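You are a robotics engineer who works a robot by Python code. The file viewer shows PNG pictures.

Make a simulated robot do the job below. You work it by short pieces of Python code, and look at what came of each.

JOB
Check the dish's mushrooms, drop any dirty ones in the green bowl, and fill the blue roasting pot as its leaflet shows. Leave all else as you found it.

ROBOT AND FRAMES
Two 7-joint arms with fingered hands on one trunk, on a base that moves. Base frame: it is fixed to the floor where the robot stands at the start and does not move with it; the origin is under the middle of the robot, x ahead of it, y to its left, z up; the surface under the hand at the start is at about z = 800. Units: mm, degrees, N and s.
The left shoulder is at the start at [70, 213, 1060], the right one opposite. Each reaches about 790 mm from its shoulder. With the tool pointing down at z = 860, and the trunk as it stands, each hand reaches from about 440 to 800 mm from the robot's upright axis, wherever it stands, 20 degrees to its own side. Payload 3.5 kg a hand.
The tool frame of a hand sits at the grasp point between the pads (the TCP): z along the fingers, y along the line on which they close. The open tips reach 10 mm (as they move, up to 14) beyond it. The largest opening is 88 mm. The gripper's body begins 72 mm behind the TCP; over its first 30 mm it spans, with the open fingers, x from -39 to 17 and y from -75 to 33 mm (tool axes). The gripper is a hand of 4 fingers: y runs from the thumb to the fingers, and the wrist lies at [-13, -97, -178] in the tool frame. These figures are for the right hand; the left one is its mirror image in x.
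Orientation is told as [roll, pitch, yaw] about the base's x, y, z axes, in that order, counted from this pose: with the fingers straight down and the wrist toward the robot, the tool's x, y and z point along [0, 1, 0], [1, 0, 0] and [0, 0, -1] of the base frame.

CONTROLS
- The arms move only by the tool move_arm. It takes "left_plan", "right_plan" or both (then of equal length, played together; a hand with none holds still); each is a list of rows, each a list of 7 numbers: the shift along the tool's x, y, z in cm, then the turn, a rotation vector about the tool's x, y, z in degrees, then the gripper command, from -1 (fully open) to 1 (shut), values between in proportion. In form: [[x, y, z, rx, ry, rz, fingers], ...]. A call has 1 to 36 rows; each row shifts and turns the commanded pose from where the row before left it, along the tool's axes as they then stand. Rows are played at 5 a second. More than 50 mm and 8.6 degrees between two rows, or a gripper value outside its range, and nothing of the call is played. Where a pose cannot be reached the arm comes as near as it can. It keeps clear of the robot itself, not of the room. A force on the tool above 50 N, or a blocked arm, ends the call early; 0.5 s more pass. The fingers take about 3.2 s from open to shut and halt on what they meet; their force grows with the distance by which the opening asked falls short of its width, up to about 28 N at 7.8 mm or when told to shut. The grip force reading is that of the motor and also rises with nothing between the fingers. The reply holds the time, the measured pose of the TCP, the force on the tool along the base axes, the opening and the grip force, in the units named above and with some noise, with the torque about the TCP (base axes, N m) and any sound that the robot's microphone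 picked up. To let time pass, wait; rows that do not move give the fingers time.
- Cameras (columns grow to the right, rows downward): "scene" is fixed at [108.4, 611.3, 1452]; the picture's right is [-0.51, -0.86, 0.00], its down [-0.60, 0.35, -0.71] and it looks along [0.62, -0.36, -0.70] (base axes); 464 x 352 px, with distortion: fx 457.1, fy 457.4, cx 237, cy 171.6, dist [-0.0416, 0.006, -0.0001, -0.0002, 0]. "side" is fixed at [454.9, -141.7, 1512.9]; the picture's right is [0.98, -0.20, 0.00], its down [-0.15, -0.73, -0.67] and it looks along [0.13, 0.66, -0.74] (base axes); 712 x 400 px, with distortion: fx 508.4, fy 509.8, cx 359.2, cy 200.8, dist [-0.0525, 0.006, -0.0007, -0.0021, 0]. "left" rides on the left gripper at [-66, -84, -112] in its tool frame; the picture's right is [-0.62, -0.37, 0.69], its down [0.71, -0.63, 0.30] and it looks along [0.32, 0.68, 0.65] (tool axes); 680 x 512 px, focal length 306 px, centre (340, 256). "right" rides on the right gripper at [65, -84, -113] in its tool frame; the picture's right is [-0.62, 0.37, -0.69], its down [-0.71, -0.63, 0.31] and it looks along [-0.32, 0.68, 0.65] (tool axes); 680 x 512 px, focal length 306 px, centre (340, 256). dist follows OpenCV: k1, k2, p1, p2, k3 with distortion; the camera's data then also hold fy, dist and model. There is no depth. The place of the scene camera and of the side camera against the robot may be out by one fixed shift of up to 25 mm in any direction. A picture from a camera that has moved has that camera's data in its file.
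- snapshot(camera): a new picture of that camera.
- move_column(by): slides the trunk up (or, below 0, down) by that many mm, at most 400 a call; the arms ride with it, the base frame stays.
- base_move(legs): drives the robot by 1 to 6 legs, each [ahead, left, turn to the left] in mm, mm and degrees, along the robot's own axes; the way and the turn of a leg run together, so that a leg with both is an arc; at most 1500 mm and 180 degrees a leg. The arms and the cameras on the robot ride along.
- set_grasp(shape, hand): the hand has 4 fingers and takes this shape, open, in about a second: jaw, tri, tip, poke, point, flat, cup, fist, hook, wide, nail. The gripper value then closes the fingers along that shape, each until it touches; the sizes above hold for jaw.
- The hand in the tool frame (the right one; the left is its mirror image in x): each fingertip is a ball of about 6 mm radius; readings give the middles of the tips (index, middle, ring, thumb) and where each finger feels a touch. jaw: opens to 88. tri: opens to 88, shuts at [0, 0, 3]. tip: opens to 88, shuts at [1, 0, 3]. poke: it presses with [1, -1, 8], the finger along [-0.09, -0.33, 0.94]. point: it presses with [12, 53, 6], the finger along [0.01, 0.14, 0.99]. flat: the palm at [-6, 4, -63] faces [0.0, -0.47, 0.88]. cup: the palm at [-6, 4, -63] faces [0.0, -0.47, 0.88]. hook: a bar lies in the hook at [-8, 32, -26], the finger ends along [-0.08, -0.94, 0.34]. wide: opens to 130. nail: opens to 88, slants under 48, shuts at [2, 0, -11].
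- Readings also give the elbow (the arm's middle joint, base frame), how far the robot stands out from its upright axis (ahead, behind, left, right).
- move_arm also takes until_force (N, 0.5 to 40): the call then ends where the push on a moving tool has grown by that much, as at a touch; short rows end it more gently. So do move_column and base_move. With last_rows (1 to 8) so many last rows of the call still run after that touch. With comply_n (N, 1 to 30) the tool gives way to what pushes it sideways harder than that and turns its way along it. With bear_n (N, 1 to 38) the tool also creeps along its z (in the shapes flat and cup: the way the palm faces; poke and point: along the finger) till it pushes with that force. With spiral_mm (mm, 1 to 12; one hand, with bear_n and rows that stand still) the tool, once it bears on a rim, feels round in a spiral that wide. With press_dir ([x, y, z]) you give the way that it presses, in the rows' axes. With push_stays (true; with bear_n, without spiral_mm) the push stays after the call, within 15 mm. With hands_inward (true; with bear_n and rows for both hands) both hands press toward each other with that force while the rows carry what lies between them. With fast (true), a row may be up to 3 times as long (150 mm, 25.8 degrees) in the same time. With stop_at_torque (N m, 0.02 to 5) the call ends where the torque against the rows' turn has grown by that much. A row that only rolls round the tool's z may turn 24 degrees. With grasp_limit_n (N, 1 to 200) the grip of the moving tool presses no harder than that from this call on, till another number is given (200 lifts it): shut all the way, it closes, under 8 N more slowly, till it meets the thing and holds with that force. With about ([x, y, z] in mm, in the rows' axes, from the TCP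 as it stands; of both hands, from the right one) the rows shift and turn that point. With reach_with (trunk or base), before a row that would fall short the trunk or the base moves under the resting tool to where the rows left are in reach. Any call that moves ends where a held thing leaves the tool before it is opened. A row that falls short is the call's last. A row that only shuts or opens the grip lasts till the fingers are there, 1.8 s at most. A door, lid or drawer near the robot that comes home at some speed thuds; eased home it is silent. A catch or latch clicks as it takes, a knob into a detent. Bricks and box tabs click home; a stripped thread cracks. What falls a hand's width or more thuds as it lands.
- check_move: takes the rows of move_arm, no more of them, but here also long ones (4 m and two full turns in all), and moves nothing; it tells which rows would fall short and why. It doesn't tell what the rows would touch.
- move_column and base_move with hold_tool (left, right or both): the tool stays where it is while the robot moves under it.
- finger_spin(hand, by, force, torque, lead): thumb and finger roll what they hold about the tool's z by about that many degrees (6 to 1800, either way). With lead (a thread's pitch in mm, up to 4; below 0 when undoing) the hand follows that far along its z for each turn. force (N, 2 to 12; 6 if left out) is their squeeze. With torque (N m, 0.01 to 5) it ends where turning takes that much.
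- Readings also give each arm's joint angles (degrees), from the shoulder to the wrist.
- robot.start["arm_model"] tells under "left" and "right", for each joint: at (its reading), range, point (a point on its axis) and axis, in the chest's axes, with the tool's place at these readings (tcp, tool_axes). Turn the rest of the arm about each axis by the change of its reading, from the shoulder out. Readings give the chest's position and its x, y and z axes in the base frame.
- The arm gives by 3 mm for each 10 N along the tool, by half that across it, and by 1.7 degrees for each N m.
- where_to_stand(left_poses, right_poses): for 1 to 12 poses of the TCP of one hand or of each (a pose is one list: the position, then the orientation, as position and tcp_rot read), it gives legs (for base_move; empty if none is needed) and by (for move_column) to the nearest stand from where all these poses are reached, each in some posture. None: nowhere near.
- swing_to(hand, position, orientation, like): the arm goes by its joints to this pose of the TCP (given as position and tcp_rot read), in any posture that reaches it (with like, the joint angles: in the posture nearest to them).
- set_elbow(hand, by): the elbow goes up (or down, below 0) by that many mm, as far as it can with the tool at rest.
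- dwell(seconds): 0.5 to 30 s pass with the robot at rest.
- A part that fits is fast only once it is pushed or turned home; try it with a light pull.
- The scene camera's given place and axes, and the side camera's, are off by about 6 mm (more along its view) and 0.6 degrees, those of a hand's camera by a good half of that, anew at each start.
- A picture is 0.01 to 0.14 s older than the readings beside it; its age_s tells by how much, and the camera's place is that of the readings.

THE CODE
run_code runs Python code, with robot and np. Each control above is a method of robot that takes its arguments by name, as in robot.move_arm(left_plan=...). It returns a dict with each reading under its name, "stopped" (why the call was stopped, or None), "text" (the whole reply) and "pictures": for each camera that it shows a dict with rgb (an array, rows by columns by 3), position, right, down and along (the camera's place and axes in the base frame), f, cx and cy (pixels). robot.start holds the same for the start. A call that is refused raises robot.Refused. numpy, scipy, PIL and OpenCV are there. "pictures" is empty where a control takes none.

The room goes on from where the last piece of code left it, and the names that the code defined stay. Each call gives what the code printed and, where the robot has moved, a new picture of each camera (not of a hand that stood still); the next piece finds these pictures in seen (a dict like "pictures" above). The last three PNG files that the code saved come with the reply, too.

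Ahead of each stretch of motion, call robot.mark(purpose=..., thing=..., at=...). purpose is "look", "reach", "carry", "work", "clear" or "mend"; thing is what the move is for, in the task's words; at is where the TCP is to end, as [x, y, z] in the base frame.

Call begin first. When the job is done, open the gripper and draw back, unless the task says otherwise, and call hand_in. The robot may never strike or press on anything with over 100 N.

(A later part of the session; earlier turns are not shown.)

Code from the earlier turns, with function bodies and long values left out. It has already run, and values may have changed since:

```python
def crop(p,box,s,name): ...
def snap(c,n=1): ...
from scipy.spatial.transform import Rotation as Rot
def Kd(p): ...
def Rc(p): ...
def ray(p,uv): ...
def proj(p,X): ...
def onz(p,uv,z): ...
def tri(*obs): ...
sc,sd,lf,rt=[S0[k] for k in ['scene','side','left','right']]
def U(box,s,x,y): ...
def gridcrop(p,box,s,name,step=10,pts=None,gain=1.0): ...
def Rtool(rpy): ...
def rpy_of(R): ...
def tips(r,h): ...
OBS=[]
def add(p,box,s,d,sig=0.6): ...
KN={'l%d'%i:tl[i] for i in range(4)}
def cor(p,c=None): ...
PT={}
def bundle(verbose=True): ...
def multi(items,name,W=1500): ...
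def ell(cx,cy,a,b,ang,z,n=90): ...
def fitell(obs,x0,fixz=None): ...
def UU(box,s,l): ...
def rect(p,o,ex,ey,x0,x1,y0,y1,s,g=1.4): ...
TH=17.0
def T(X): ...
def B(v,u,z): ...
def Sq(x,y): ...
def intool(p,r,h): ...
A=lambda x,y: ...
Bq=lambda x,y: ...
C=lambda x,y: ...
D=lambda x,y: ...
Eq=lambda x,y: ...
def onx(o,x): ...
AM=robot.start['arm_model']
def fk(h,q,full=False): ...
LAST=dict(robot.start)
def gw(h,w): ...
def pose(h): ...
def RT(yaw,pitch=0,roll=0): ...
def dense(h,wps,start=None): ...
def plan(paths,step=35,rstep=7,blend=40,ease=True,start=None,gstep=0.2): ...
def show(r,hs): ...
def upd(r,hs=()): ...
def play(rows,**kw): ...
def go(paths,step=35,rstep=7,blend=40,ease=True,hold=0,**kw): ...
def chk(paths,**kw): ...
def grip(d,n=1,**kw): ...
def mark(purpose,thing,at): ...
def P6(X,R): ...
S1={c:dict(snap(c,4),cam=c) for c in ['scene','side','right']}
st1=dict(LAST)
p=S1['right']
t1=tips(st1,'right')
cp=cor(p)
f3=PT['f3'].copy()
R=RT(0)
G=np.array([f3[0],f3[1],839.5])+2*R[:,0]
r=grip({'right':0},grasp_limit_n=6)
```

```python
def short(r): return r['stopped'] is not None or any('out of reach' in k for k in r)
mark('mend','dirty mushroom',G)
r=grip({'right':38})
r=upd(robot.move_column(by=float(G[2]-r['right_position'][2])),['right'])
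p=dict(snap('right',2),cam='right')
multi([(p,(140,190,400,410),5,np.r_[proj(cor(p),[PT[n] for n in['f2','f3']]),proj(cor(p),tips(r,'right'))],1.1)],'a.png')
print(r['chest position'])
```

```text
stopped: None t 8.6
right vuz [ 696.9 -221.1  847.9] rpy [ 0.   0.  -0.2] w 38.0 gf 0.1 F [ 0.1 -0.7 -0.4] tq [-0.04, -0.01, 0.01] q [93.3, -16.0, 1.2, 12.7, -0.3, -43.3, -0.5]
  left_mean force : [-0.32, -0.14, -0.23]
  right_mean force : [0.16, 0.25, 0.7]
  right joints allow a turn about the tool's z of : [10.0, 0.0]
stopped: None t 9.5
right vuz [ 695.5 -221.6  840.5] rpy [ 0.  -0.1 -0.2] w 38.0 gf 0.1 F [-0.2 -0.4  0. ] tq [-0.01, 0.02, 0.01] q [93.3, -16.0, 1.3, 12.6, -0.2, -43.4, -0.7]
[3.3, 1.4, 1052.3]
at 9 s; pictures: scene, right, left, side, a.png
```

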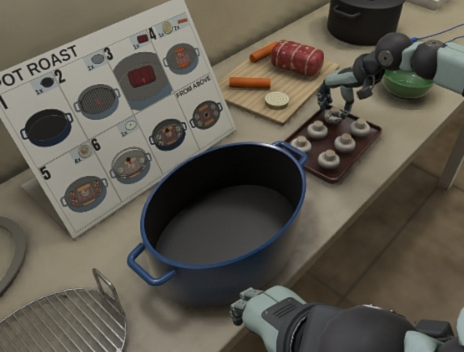

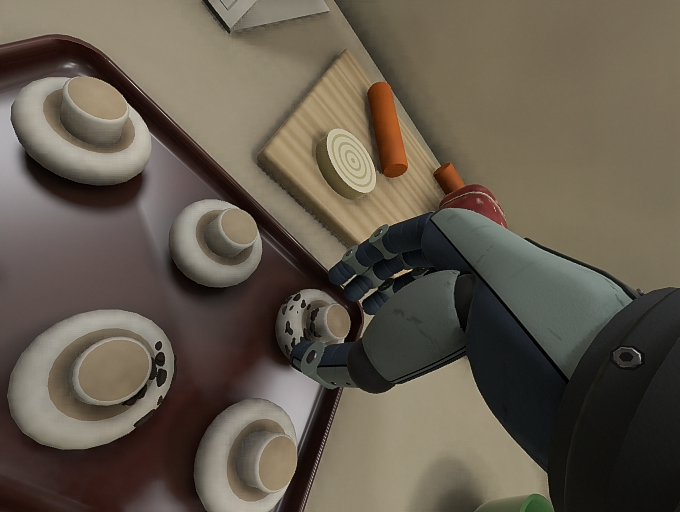

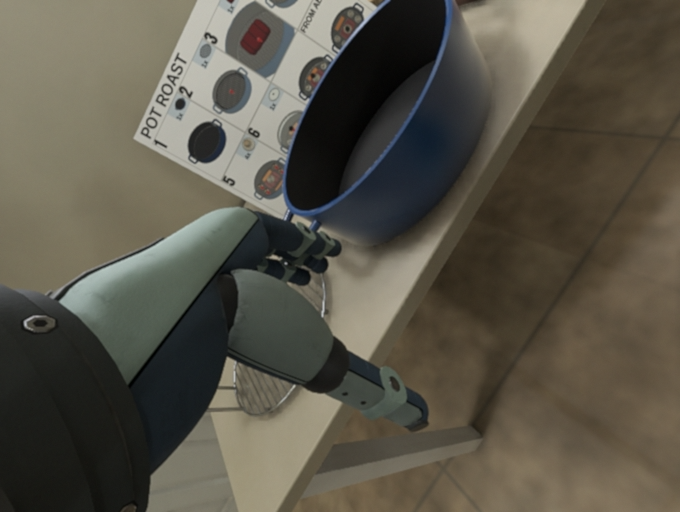

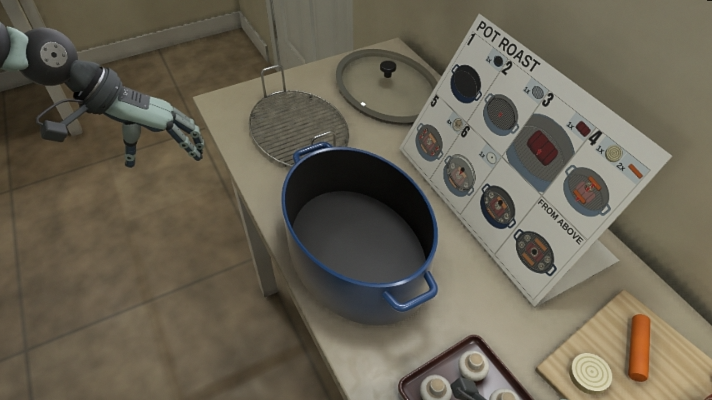

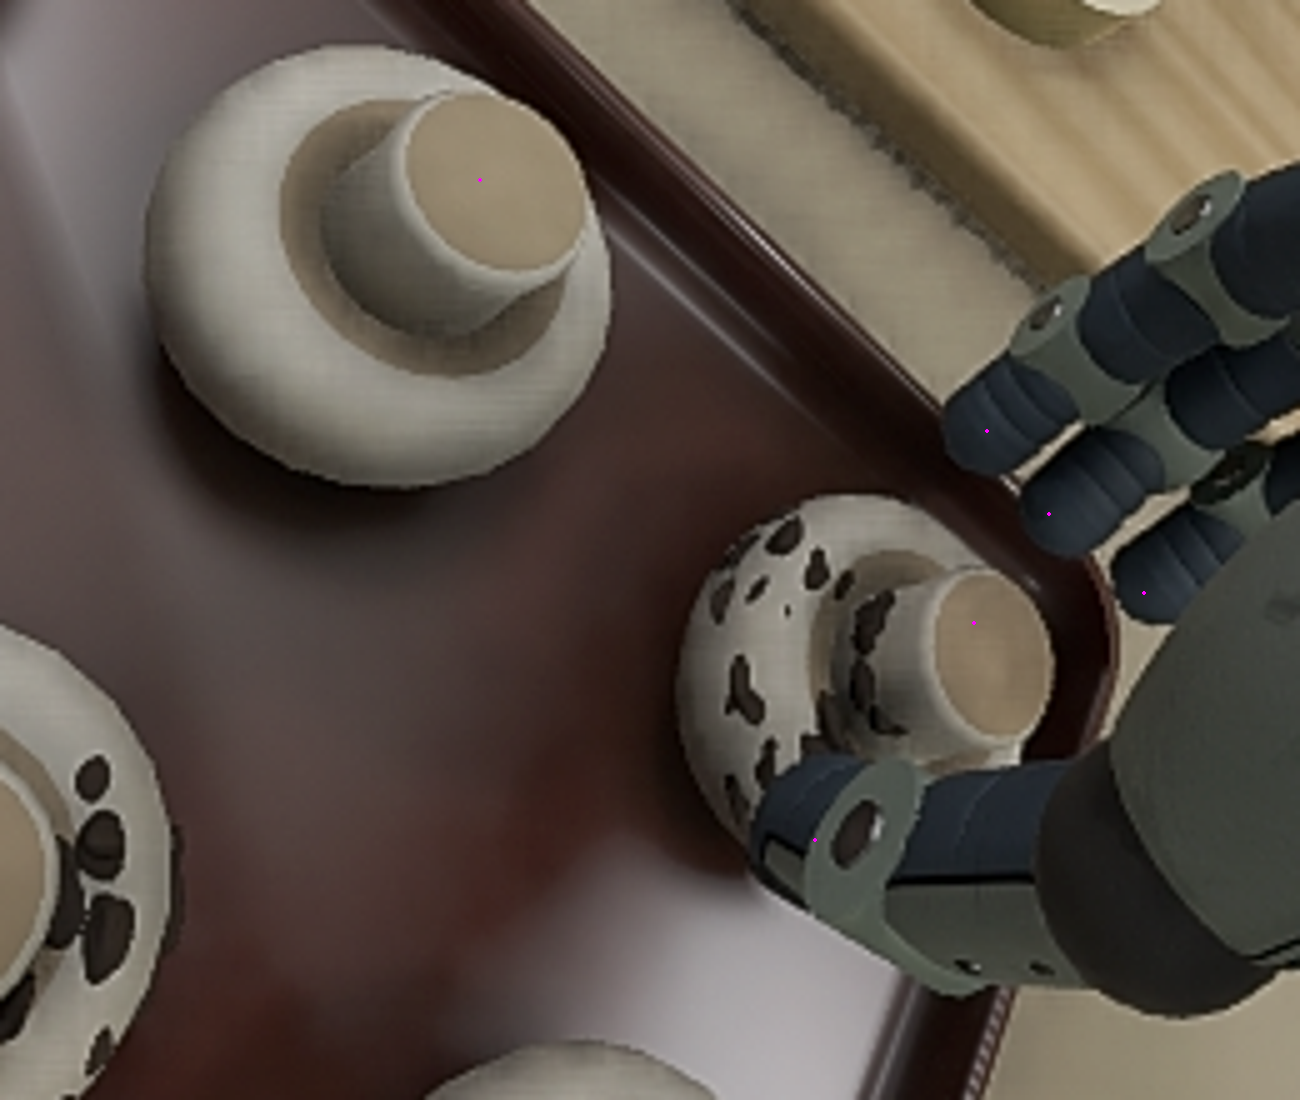

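```python
X=onz(cor(p),U((140,190),5,991,653),843.3); t,R=pose('right'); print(R.T@(X-t))
mark('reach','dirty mushroom',t)
r=grip({'right':0},grasp_limit_n=6)
print(r['right_fingertips'])
csc,csd,clf,crt=[cor(q) for q in (sc,sd,lf,rt)]
bw,e=fitell([(csc,UU((290,0),7,[(641,470),(690,415),(780,400),(900,422),(1000,475),(1038,535),(990,595),(890,614),(770,588),(680,535)])),(crt,UU((370,345),5,[(135,190),(180,270),(250,318),(310,280),(335,180)])),(cor(S1['right']),[np.array(q) for q in [(465,485),(495,508)]])],[740,-250,65,64,0,850]);print('bowl',bw,e)
BOWL=np.array([bw[0],bw[1],bw[5]])
t,R=pose('right')
path={'right':[(t+[-10,-5,75],R),([BOWL[0],BOWL[1],920],RT(-20,-5)),([BOWL[0],BOWL[1],850],None)]}
chk(path)
```

```text
[-5.3 -0.  -2.8]
stopped: None t 11.9
right vuz [ 695.6 -221.8  840. ] rpy [ 0.   0.  -0.2] w 8.4 gf 2.9 F [-0.6  0.2  0.5] tq [-0.01, -0.03, -0.01] q [93.2, -16.0, 1.3, 12.6, -0.2, -43.3, -0.7]
  left_mean force : [0.04, -0.14, 0.09]
  right_mean force : [-0.11, 0.04, 0.06]
  right_touch : [None, [-8.9, 6.9, 2.7], None, [-2.3, -8.8, 2.8]]
  right joints allow a turn about the tool's z of : [10.0, 0.0]
[[4.3, 2.2, 3.7], [-9.8, 11.7, 4.0], [-22.9, 2.7, -0.2], [1.0, -11.6, 1.4]]
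bowl [ 749.6 -259.    69.1   66.3   -3.   852.7] 0.366337727776038
13 every row is in reach
right fingertips at the last pose, as now bent (base frame): [[751.0, -253.0, 847.0], [759.0, -269.0, 846.0], [749.0, -281.0, 849.0], [736.0, -256.0, 846.0]]
at 12 s; pictures: scene, right, side
```

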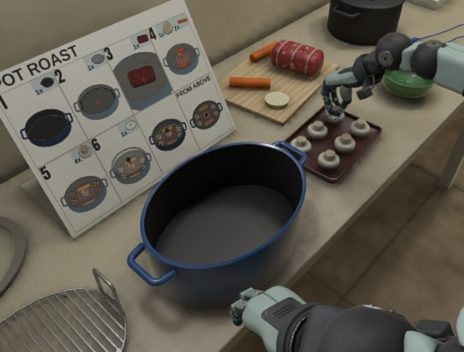

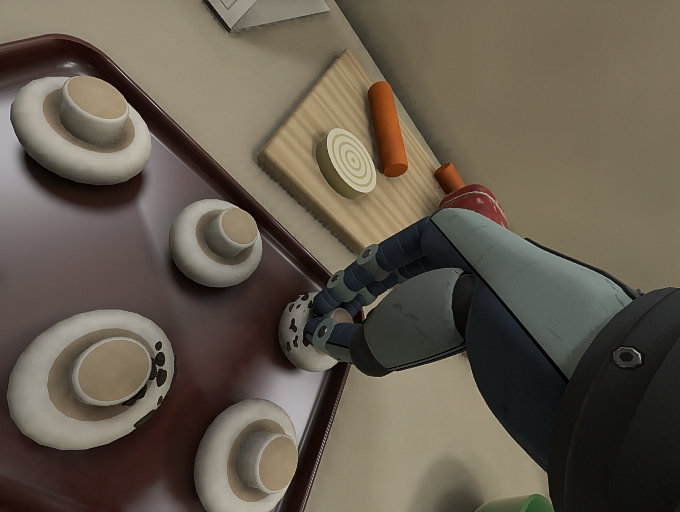

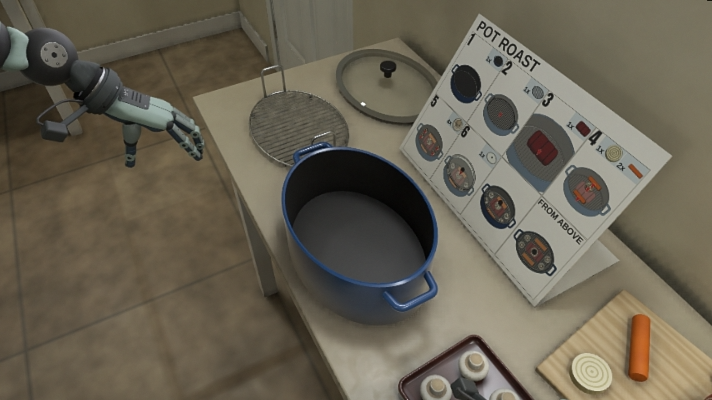

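```python
DROP1=np.array([BOWL[0]+14,BOWL[1]-8,850])
mark('carry','dirty mushroom',DROP1)
t,R=pose('right')
r=go({'right':[(t+[-3,-1,28],R)]},step=10)
print(r['right_fingertips'])
p=dict(snap('right',2),cam='right'); q=dict(snap('scene',3),cam='scene')
multi([(p,(240,230,420,410),4,None,1.4),(q,(300,60,390,150),8)],'a.png')
```

```text
stopped: None t 13.3
right vuz [ 691.8 -221.   867.5] rpy [ 0.   0.  -0.2] w 4.3 gf 5.0 F [ 0.6 -0.3 -1.2] tq [0.04, 0.0, 0.0] q [102.6, -15.7, 2.9, 25.3, -1.2, -39.5, 0.4]
  right_touch : [[0.1, -1.2, 2.4], [-9.4, 6.2, 4.1], None, [-2.8, -8.5, 4.3]]
  right joints allow a turn about the tool's z of : [20.0, -10.0]
[[4.2, 0.2, 2.1], [-9.2, 11.4, 5.0], [-22.7, 1.9, 0.2], [0.6, -11.7, 3.1]]
at 13 s; pictures: scene, right, side, a.png
```

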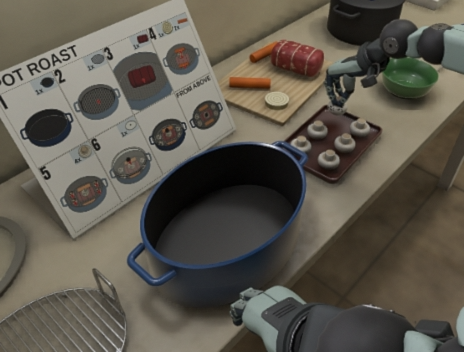

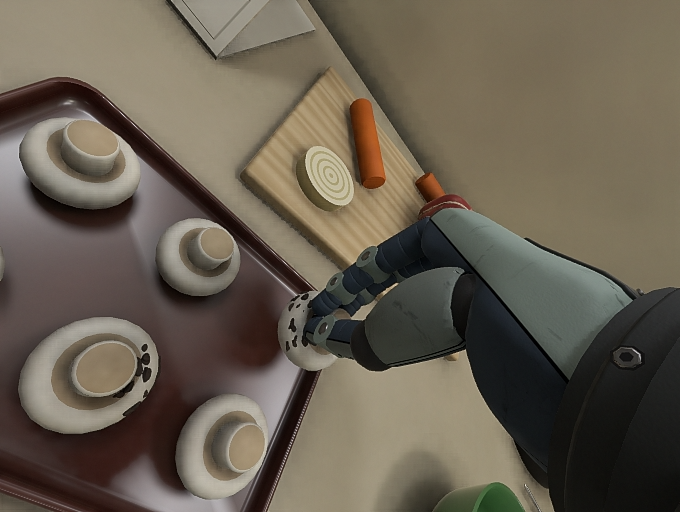

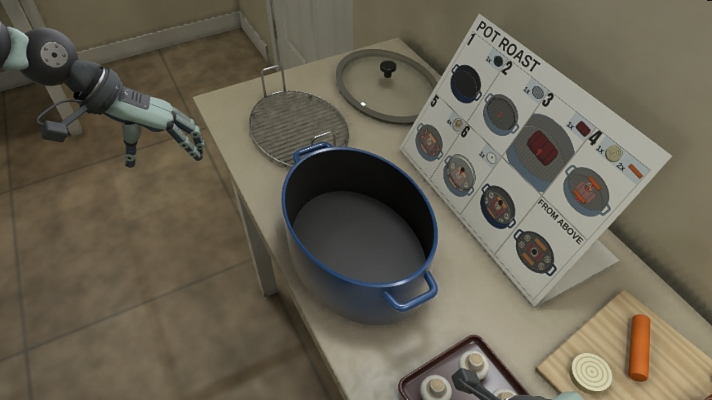

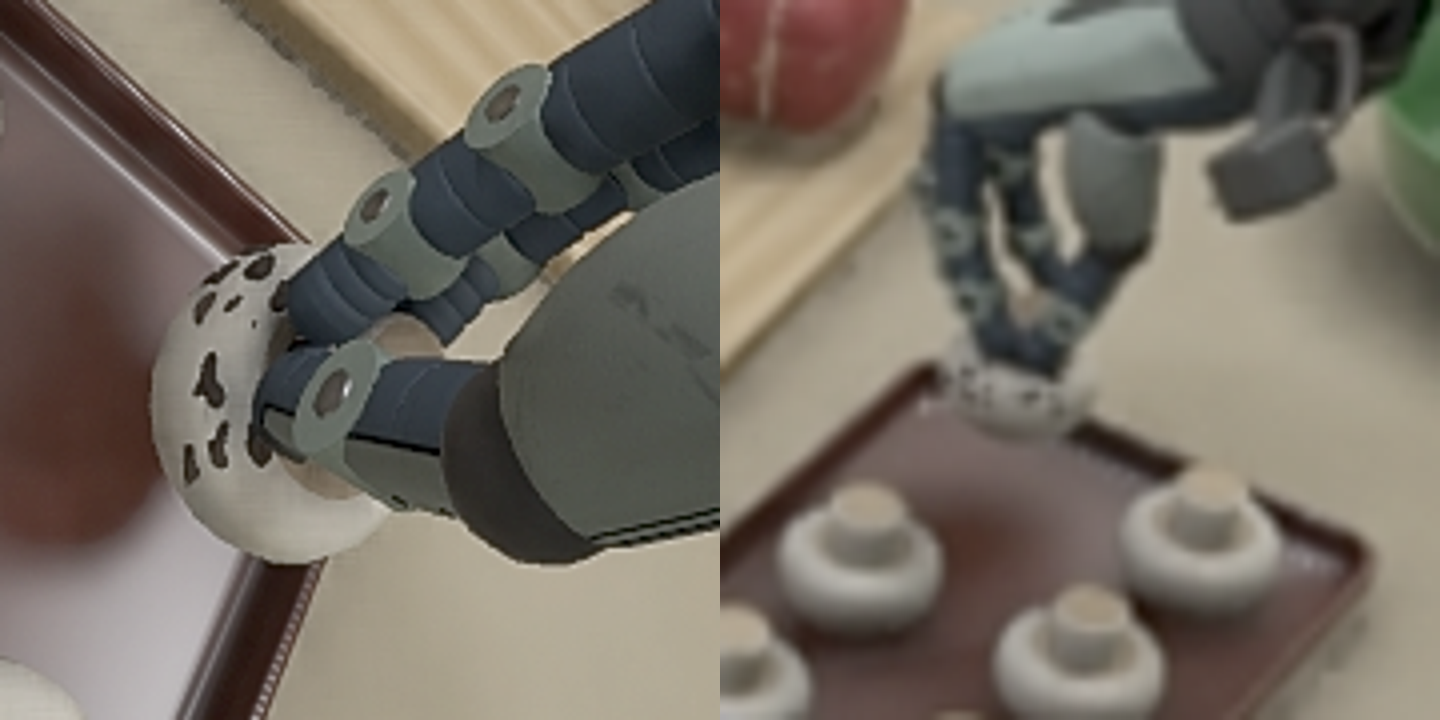

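```python
DROP1=np.array([BOWL[0],BOWL[1]-8,851])
mark('carry','dirty mushroom',DROP1)
t,R=pose('right')
r=go({'right':[([t[0]-3,t[1]-10,915],R),([DROP1[0],DROP1[1],915],RT(-20,-4)),(DROP1,None)]},step=[25,30,18],blend=30)
if not short(r) and np.linalg.norm(pose('right')[0]-DROP1)<6:
    S2={c:dict(snap(c,3),cam=c) for c in ['scene','side','right']}; st2=dict(LAST)
    mark('clear','dirty mushroom',DROP1)
    r=grip({'right':38})
    multi([(S2['side'],(390,320,540,400),8)],'a.png')
```

```text
stopped: None t 16.8
right vuz [ 638.1 -474.5  850.1] rpy [ -0.1  -4.2 -19.8] w 5.2 gf 6.1 F [-0.4 -0.6  0.8] tq [-0.03, 0.04, -0.03] q [108.3, 6.3, -2.3, 42.4, -2.9, -24.5, -1.6]
  right_touch : [[2.6, 0.4, 5.4], [-8.6, 8.7, 4.4], None, [-1.9, -8.7, 4.0]]
  right joints allow a turn about the tool's z of : [40.0, -20.0]
stopped: None t 19.4
right vuz [ 637.9 -473.3  851. ] rpy [ -0.1  -4.2 -19.8] w 37.0 gf 0.1 F [ 0.2  0.1 -0.4] tq [-0.03, -0.02, -0.03] q [108.4, 6.1, -2.3, 42.6, -2.8, -24.5, -1.5]
  left_mean force : [-0.06, -0.03, -0.01]
  right_mean force : [-0.11, 0.02, -0.01]
  right joints allow a turn about the tool's z of : [40.0, -20.0]
at 19 s; pictures: scene, right, side, a.png
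```

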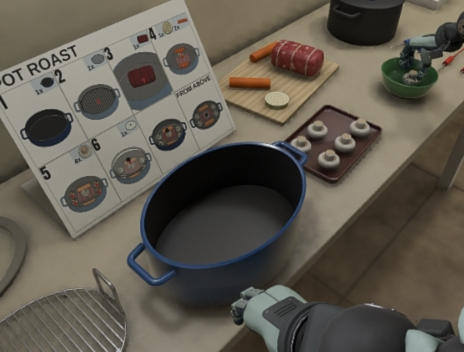

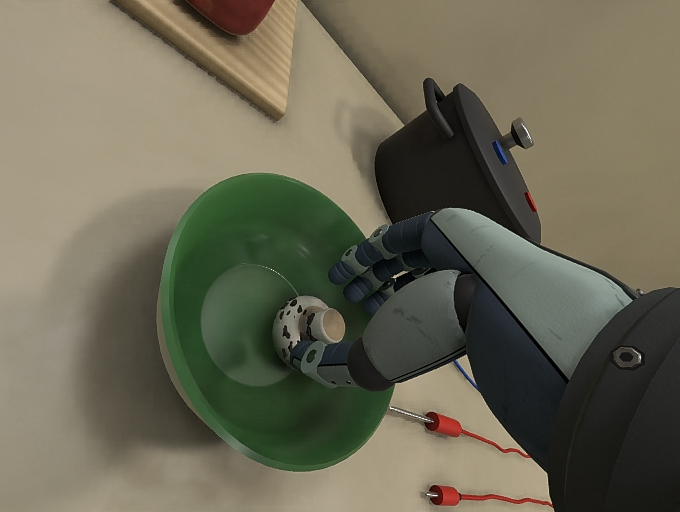

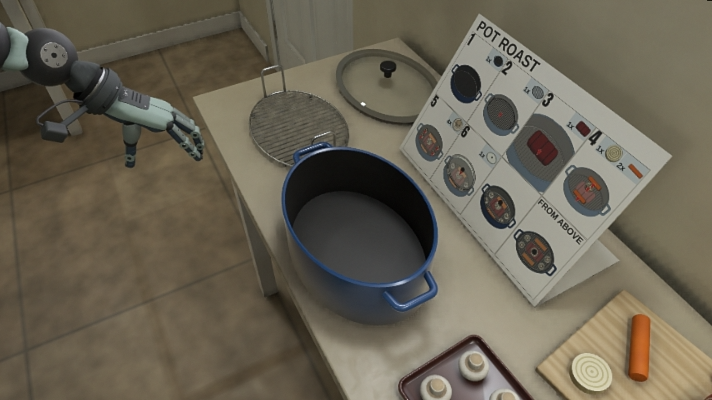

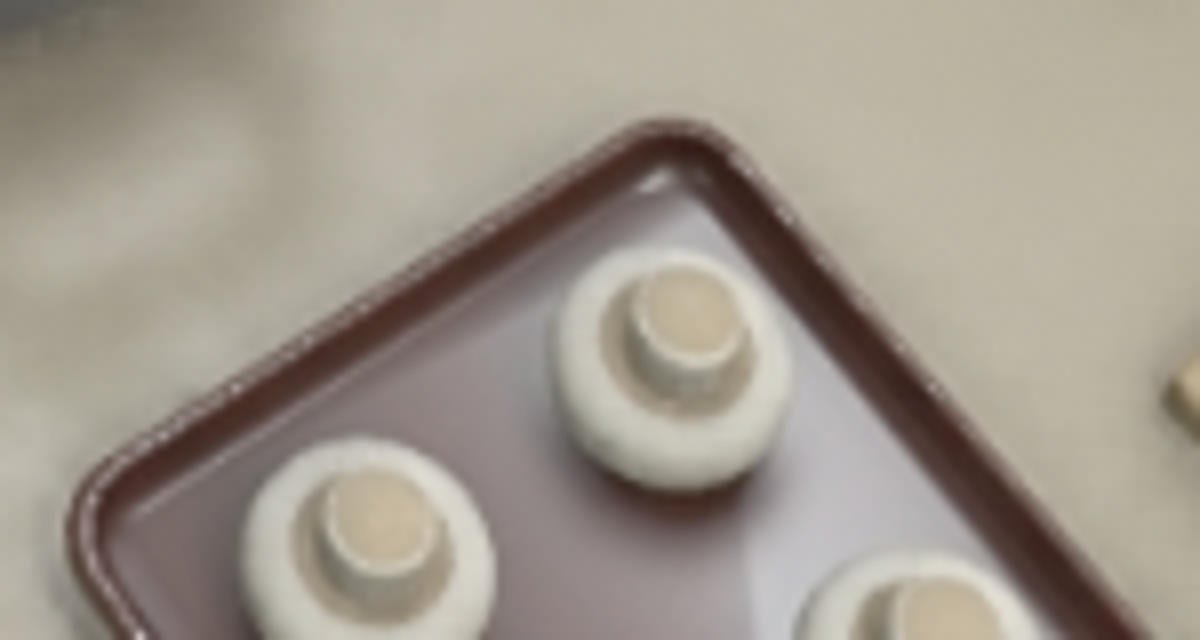

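```python
n2=PT['n2'].copy(); R=RT(0)
G=np.array([n2[0],n2[1],840])+1.0*R[:,0]
t,_=pose('right')
path={'right':[([t[0],t[1],900],None,38),([G[0],G[1],895],R),(G+[0,0,14],R)]}
c=chk({'right':path['right']+[(G,R)]})
if 'every row' in c['text']:
    mark('reach','second dirty mushroom',G)
    r=go(path,step=[30,40,20],blend=30)
    p=dict(snap('right',2),cam='right')
    multi([(p,(160,200,400,410),5,np.r_[proj(cor(p),[PT[n] for n in['f2','n2','n3']]),proj(cor(p),tips(r,'right'))],1.1)],'a.png')
    print(T(G))
```

```text
13 every row is in reach
right fingertips at the last pose, as now bent (base frame): [[668.0, 39.0, 838.0], [672.0, 25.0, 838.0], [676.0, 12.0, 841.0], [621.0, 20.0, 838.0]]
stopped: None t 22.4
right vuz [ 625.2 -162.   853.4] rpy [ 0.2  0.3 -0.2] w 37.0 gf 0.0 F [0.5 0.3 0.2] tq [0.01, 0.0, -0.01] q [122.3, -15.5, 20.3, 66.6, 11.7, -16.9, -3.3]
  right joints allow a turn about the tool's z of : [10.0, -60.0]
[ 624.5 -162.3  840. ]
at 22 s; pictures: scene, right, side, a.png
```

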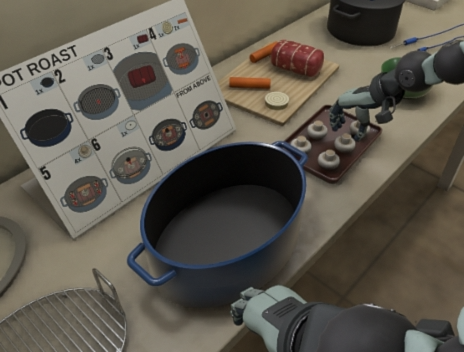

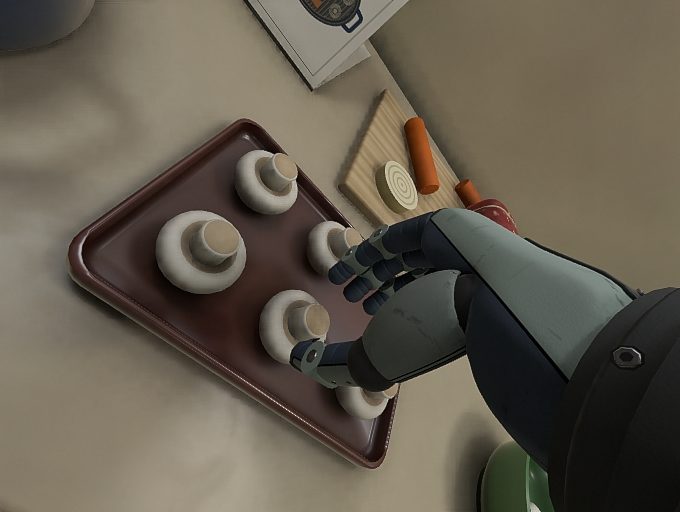

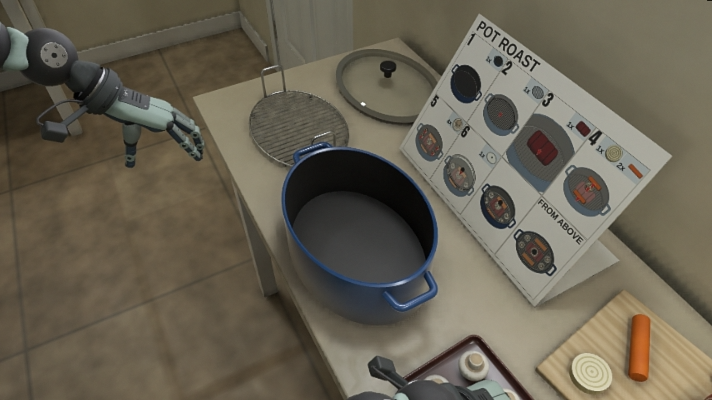

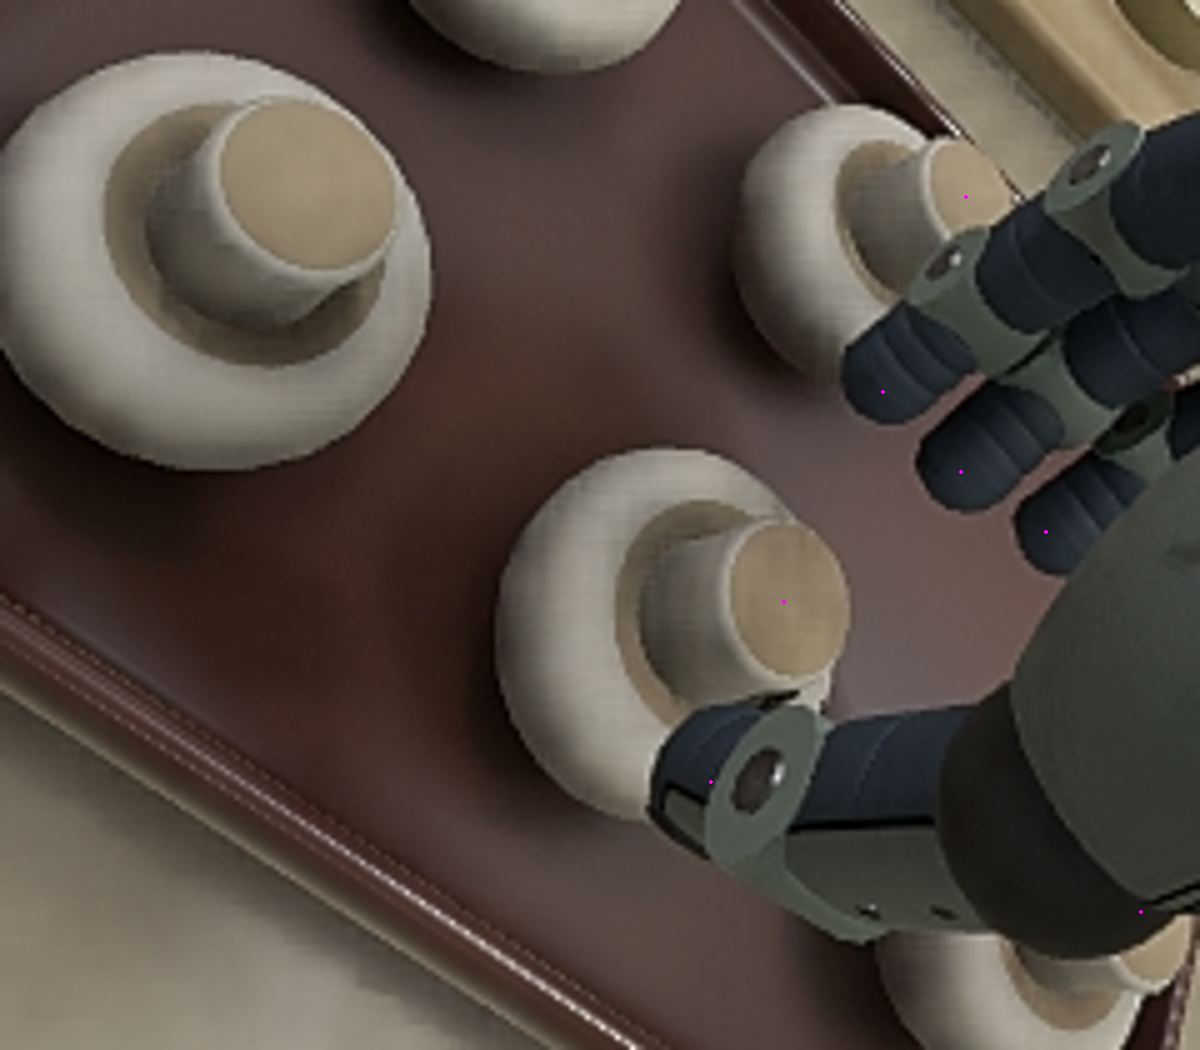

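```python
S3={'right':p}
add(p,(160,200),5,dict(n2=(789,600),n1=(307,184)),0.8)
r=go({'right':[(G,RT(0),32)]},step=7)
assert not short(r)
r=grip({'right':0},n=3,grasp_limit_n=6)
print(r['right_fingertips'])
tch=r.get('right_touch')
if tch and tch[3] is not None and (tch[0] is not None or tch[1] is not None):
    DROP2=np.array([BOWL[0],BOWL[1]+27,856])
    mark('carry','second dirty mushroom',DROP2)
    t,R=pose('right')
    r=go({'right':[([t[0],t[1],915],R),([DROP2[0],DROP2[1],915],RT(-20,-2)),(DROP2,None)]},step=[20,32,18],blend=30)
```

```text
stopped: None t 23.5
right vuz [ 625.1 -162.1  841. ] rpy [-0.1  0.  -0.1] w 32.2 gf 0.1 F [ 0.3 -0.9 -0.3] tq [0.0, -0.02, 0.04] q [121.0, -15.8, 19.7, 67.0, 11.6, -15.0, -3.4]
  right joints allow a turn about the tool's z of : [10.0, -60.0]
stopped: None t 25.5
right vuz [ 624.7 -162.   840.6] rpy [-0.1  0.  -0.1] w 10.7 gf 4.3 F [-0.6  0.1  0. ] tq [0.02, 0.03, 0.03] q [121.1, -15.8, 19.7, 67.1, 11.6, -14.9, -3.4]
  left_mean force : [0.09, 0.14, 0.19]
  right_mean force : [-0.06, 0.03, 0.27]
  right_touch : [[3.1, 8.3, 3.8], [-7.2, 7.4, 2.3], None, [-0.2, -9.7, 2.7]]
  right joints allow a turn about the tool's z of : [10.0, -60.0]
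[[5.0, 11.2, 4.7], [-8.9, 11.3, 3.2], [-23.0, 5.6, 0.6], [0.2, -14.5, 2.0]]
stopped: None t 29.3
right vuz [ 650.6 -439.6  857. ] rpy [  0.1  -2.2 -19.5] w 10.1 gf 5.2 F [-0.2  1.   0.3] tq [0.02, -0.03, 0.0] q [107.6, 4.6, 7.4, 39.3, 7.5, -28.5, -8.5]
  right_touch : [[3.5, 7.6, 3.9], [-7.7, 7.2, 2.9], None, [1.3, -8.6, 3.0]]
  right joints allow a turn about the tool's z of : [30.0, -20.0]
at 29 s; pictures: scene, right, side
```

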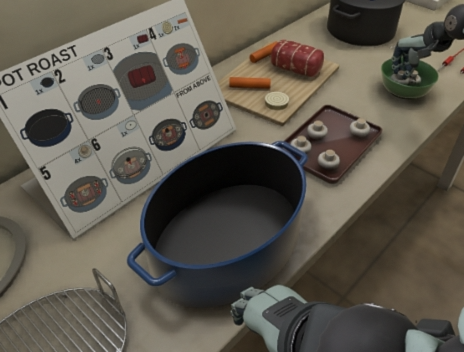

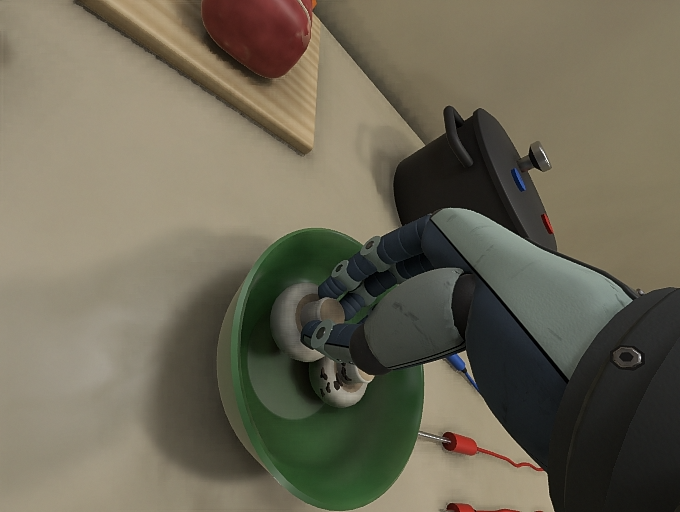

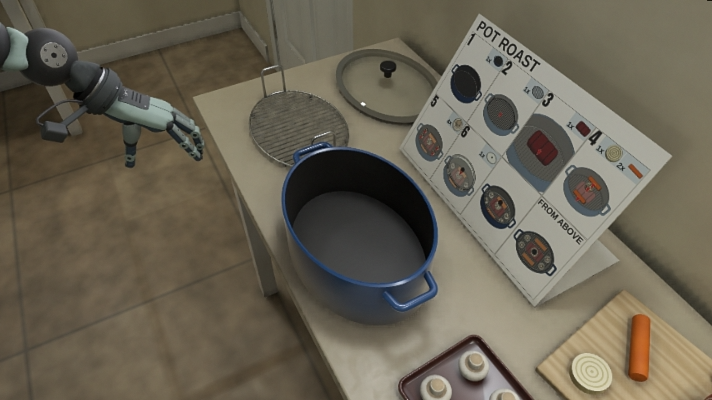

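```python
S4={c:dict(snap(c,4),cam=c) for c in ['scene','side','right']}; st4=dict(LAST)
mark('clear','second dirty mushroom',DROP2)
r=grip({'right':36})
# own IK for planning
def ik(h,P,R,q0,iters=60,qref=None,margin=4):
    q=np.array(q0,float); rg=np.array(AM[h]['range']); lo=rg[:,0]+margin; hi=rg[:,1]-margin; lo[3]=14
    mid=(lo+hi)/2; half=(hi-lo)/2
    for it in range(iters):
        p,Rt,pts,axs=fk(h,q,True)
        M=R@Rt.T; ev=0.5*np.array([M[2,1]-M[1,2],M[0,2]-M[2,0],M[1,0]-M[0,1]]); c=(np.trace(M)-1)/2; sn=np.linalg.norm(ev)
        if sn>1e-9: ev=ev/sn*np.arctan2(sn,c)
        e=np.r_[(P-p)/200,ev]
        J=np.r_[np.cross(axs,p-pts).T/200,axs.T]
        free=np.ones(7)
        for k in range(2):
            Jf=J*free; Ji=Jf.T@np.linalg.inv(Jf@Jf.T+1e-3*np.eye(6))
            z=-((q-mid)/half)**5*0.15*(it<iters*0.7)*free
            dq=Ji@e+(z-Ji@(Jf@z))
            blk=((q<=lo+1e-6)&(dq<0))|((q>=hi-1e-6)&(dq>0))
            if not blk.any(): break
            free=free*(~blk)
        dq=np.degrees(dq); dq*=min(1,20/(np.abs(dq).max()+1e-9)); q=np.clip(q+dq,lo,hi)
    p,Rt=fk(h,q)
    return q,np.linalg.norm(P-p),np.degrees(np.arccos(np.clip((np.trace(R@Rt.T)-1)/2,-1,1)))
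def chest(v,u,head,z): return B(v,u,z),Rot.from_euler('z',head+TH,degrees=True).as_matrix()
def ikw(h,ch,P,R,q0,**k): return ik(h,ch[1].T@(P-ch[0]),ch[1].T@R,q0,**k)
def marg(h,q):
    rg=np.array(AM[h]['range']); lo=rg[:,0].copy(); lo[3]=12; return float(np.min(np.minimum(q-lo,rg[:,1]-q)))
QN={'left':[110,30,-60,80,-30,-20,0],'right':[110,30,60,80,30,-20,0]}
def evalseq(ch,h,seq,verbose=False):
    q=QN[h]; m=99
    for i,(P,R) in enumerate(seq):
        q,ep,er=ikw(h,ch,P,R,q,iters=40 if i==0 else 25)
        mm=marg(h,q)-ep-er; m=min(m,mm)
        if verbose: print(h,T(P),q,round(ep,1),round(er,1),'elbow',T(ch[0]+ch[1]@fk(h,q,True)[2][3]))
    return m
sL=[(B(686,644,884),RT(-90)),(B(686,644,1015),RT(-90)),(B(646,300,1015),RT(-90)),(B(646,300,888),RT(-90))]
sR=[(B(686,394,884),RT(90)),(B(686,394,1015),RT(90)),(B(646,50,1015),RT(90)),(B(646,50,888),RT(90))]
res=[]
for v in (200,240,280,320):
  for u in (300,350,400):
    for hd in (-10,0,10):
      for z in (1050,1130,1200):
        ch=chest(v,u,hd,z); res.append((round(min(evalseq(ch,'left',sL),evalseq(ch,'right',sR)),1),v,u,hd,z))
res.sort(reverse=True); print(res[:30])
ch=chest(*res[0][1:]); evalseq(ch,'left',sL,True); evalseq(ch,'right',sR,True)
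multi([(S4['scene'],(380,15,464,105),8),(S4['right'],(270,190,480,400),3.5)],'a.png')
```

```text
stopped: None t 31.0
right vuz [ 650.6 -439.5  857.3] rpy [  0.1  -2.1 -19.5] w 31.8 gf 0.1 F [ 1.  -0.1 -0.2] tq [0.02, -0.04, -0.01] q [107.6, 4.5, 7.4, 39.3, 7.6, -28.5, -8.5]
  left_mean force : [0.09, 0.13, -0.04]
  right_mean force : [-0.08, 0.03, -0.02]
  right joints allow a turn about the tool's z of : [30.0, -20.0]
[(np.float64(24.9), 240, 300, 0, 1200), (np.float64(24.1), 200, 300, 0, 1130), (np.float64(23.1), 280, 400, -10, 1200), (np.float64(23.0), 200, 300, 0, 1200), (np.float64(22.9), 280, 350, 0, 1200), (np.float64(22.9), 240, 400, -10, 1200), (np.float64(22.8), 200, 400, -10, 1200), (np.float64(22.4), 240, 350, 0, 1200), (np.float64(21.6), 200, 350, 0, 1200), (np.float64(21.3), 280, 300, 0, 1200), (np.float64(20.9), 240, 350, -10, 1200), (np.float64(20.5), 200, 400, -10, 1130), (np.float64(20.1), 200, 350, 0, 1130), (np.float64(19.2), 200, 350, -10, 1130), (np.float64(18.4), 240, 300, 0, 1130), (np.float64(17.9), 200, 400, 0, 1200), (np.float64(17.9), 200, 400, 0, 1130), (np.float64(17.1), 240, 400, 0, 1200), (np.float64(17.1), 240, 350, 0, 1130), (np.float64(17.1), 200, 300, 0, 1050), (np.float64(17.0), 280, 350, -10, 1200), (np.float64(16.9), 240, 400, -10, 1130), (np.float64(16.7), 200, 350, -10, 1200), (np.float64(15.7), 320, 400, -10, 1200), (np.float64(15.7), 200, 300, 10, 1200), (np.float64(15.1), 240, 300, 10, 1200), (np.float64(14.4), 240, 350, -10, 1130), (np.float64(14.3), 280, 350, 0, 1130), (np.float64(14.2), 280, 400, -10, 1130), (np.float64(14.1), 240, 300, -10, 1200)]
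left [686. 644. 884.] [113.6  30.6 -20.4  78.4 -53.7 -43.2 -92.6] 0.0 0.0 elbow [ 546.3  670.1 1276.2]
left [ 686.  644. 1015.] [136.6  29.8 -24.4  86.2 -51.7 -55.9 -86.4] 0.0 0.0 elbow [ 498.4  667.9 1364.9]
left [ 646.  300. 1015.] [141.6   1.9  17.6 113.4 -25.5 -19.6 -67.2] 0.0 0.0 elbow [ 512.3  512.  1415.2]
left [646. 300. 888.] [118.1   5.3  22.2 107.8 -15.1  -8.5 -81.6] 0.0 0.0 elbow [ 580.1  527.5 1316.6]
right [686. 394. 884.] [102.9   3.   48.3  87.2  11.3 -14.9 -85. ] 0.0 0.0 elbow [ 600.1   91.5 1248. ]
right [ 686.  394. 1015.] [117.6   8.3  58.5  93.1  20.6 -24.2 -78.4] 0.0 0.0 elbow [ 576.2   66.9 1324. ]
right [ 646.   50. 1015.] [ 139.4   60.9   34.8  110.8   41.2  -41.6 -122.3] 0.0 0.0 elbow [ 428.2 -164.6 1304.1]
right [646.  50. 888.] [ 119.2   56.4   28.8  106.    22.7  -31.3 -127.4] 0.0 0.0 elbow [ 472.5 -152.7 1263.3]
at 31 s; pictures: scene, right, side, a.png
```

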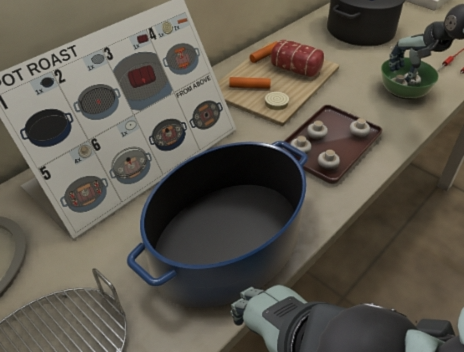

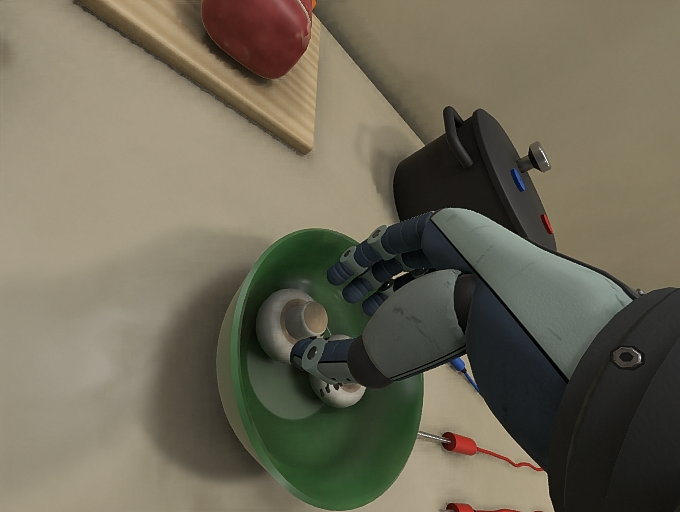

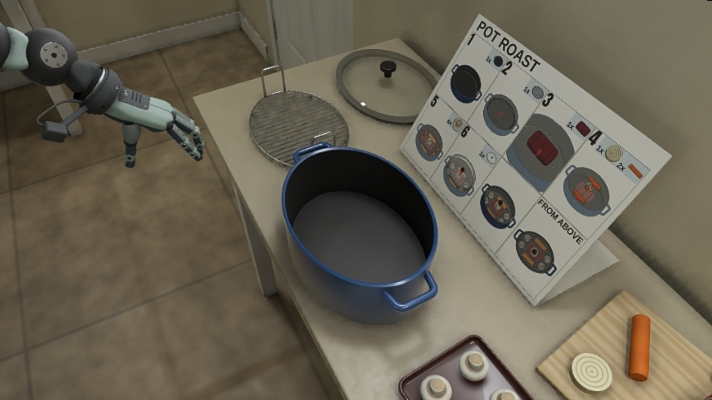

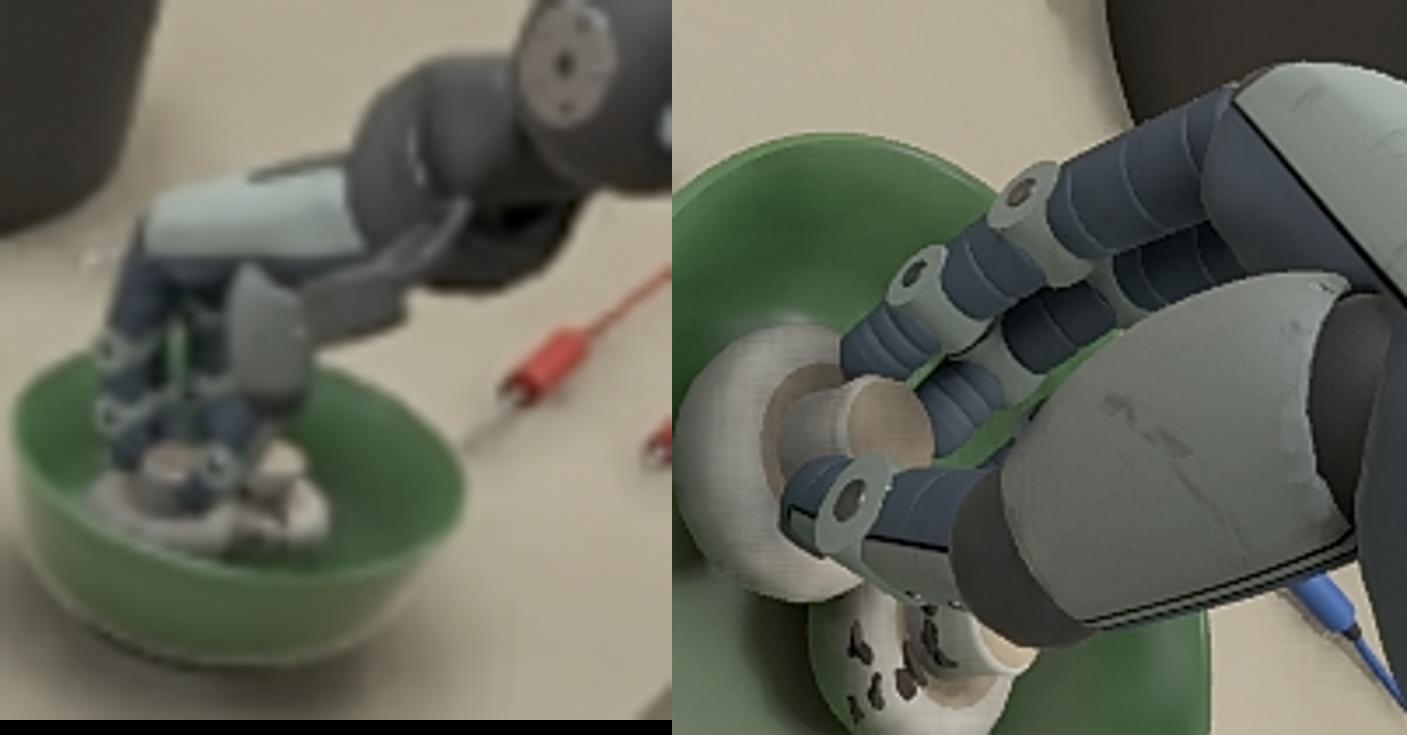

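```python
c4=intool(cor(S4['right']),st4,'right'); Cq=lambda x,y:(c4,U((270,190),3.5,x-672,y))
print('shut: th IP',onx(Cq(848,497),7.6),'th MCP',onx(Cq(1040,553),2),'ix DIP',onx(Cq(912,273),11.4),'ix PIP',onx(Cq(1020,192),13))
t,R=pose('right')
mark('clear','green bowl',t+[0,0,130])
r=upd(robot.move_column(by=130),['left','right']); print(r['chest position'])
path={'left':[([380,380,1060],Rtool([0,0,-45]),60),([444,306,990],Rtool([0,0,-90]),36)],'right':[([600,-120,1000],Rtool([0,0,42]),36),([444,56,990],Rtool([0,0,90]),36)]}
c=chk(path)
```

```text
shut: th IP [  7.6 -23.3 -16.5] th MCP [  2. -31. -45.] ix DIP [ 11.4  16.  -10. ] ix PIP [ 13.   22.9 -29.6]
stopped: None t 33.2
left vuz [ 405.   340.6 1119.6] rpy [ -0.1   0.1 -16.9] w 87.9 gf 0.1 F [-0.6 -0.6 -1.3] tq [-0.03, 0.0, -0.01] q [162.6, 1.9, -87.0, 129.9, -62.7, -24.0, -46.7]
right vuz [ 650.  -441.4  985.6] rpy [  0.1  -2.1 -19.5] w 31.8 gf 0.0 F [ 0.5 -0.1  0.1] tq [0.02, 0.0, -0.04] q [107.7, 4.7, 7.8, 39.5, 7.9, -28.3, -8.9]
[4.5, 0.9, 1181.7]
15 every row is in reach
left fingertips at the last pose, as now bent (base frame): [[437.0, 257.0, 989.0], [451.0, 256.0, 988.0], [465.0, 256.0, 991.0], [442.0, 356.0, 990.0]]
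right fingertips at the last pose, as now bent (base frame): [[439.0, 82.0, 987.0], [454.0, 82.0, 987.0], [468.0, 82.0, 991.0], [445.0, 33.0, 988.0]]
at 33 s; pictures: scene, right, left, side
```

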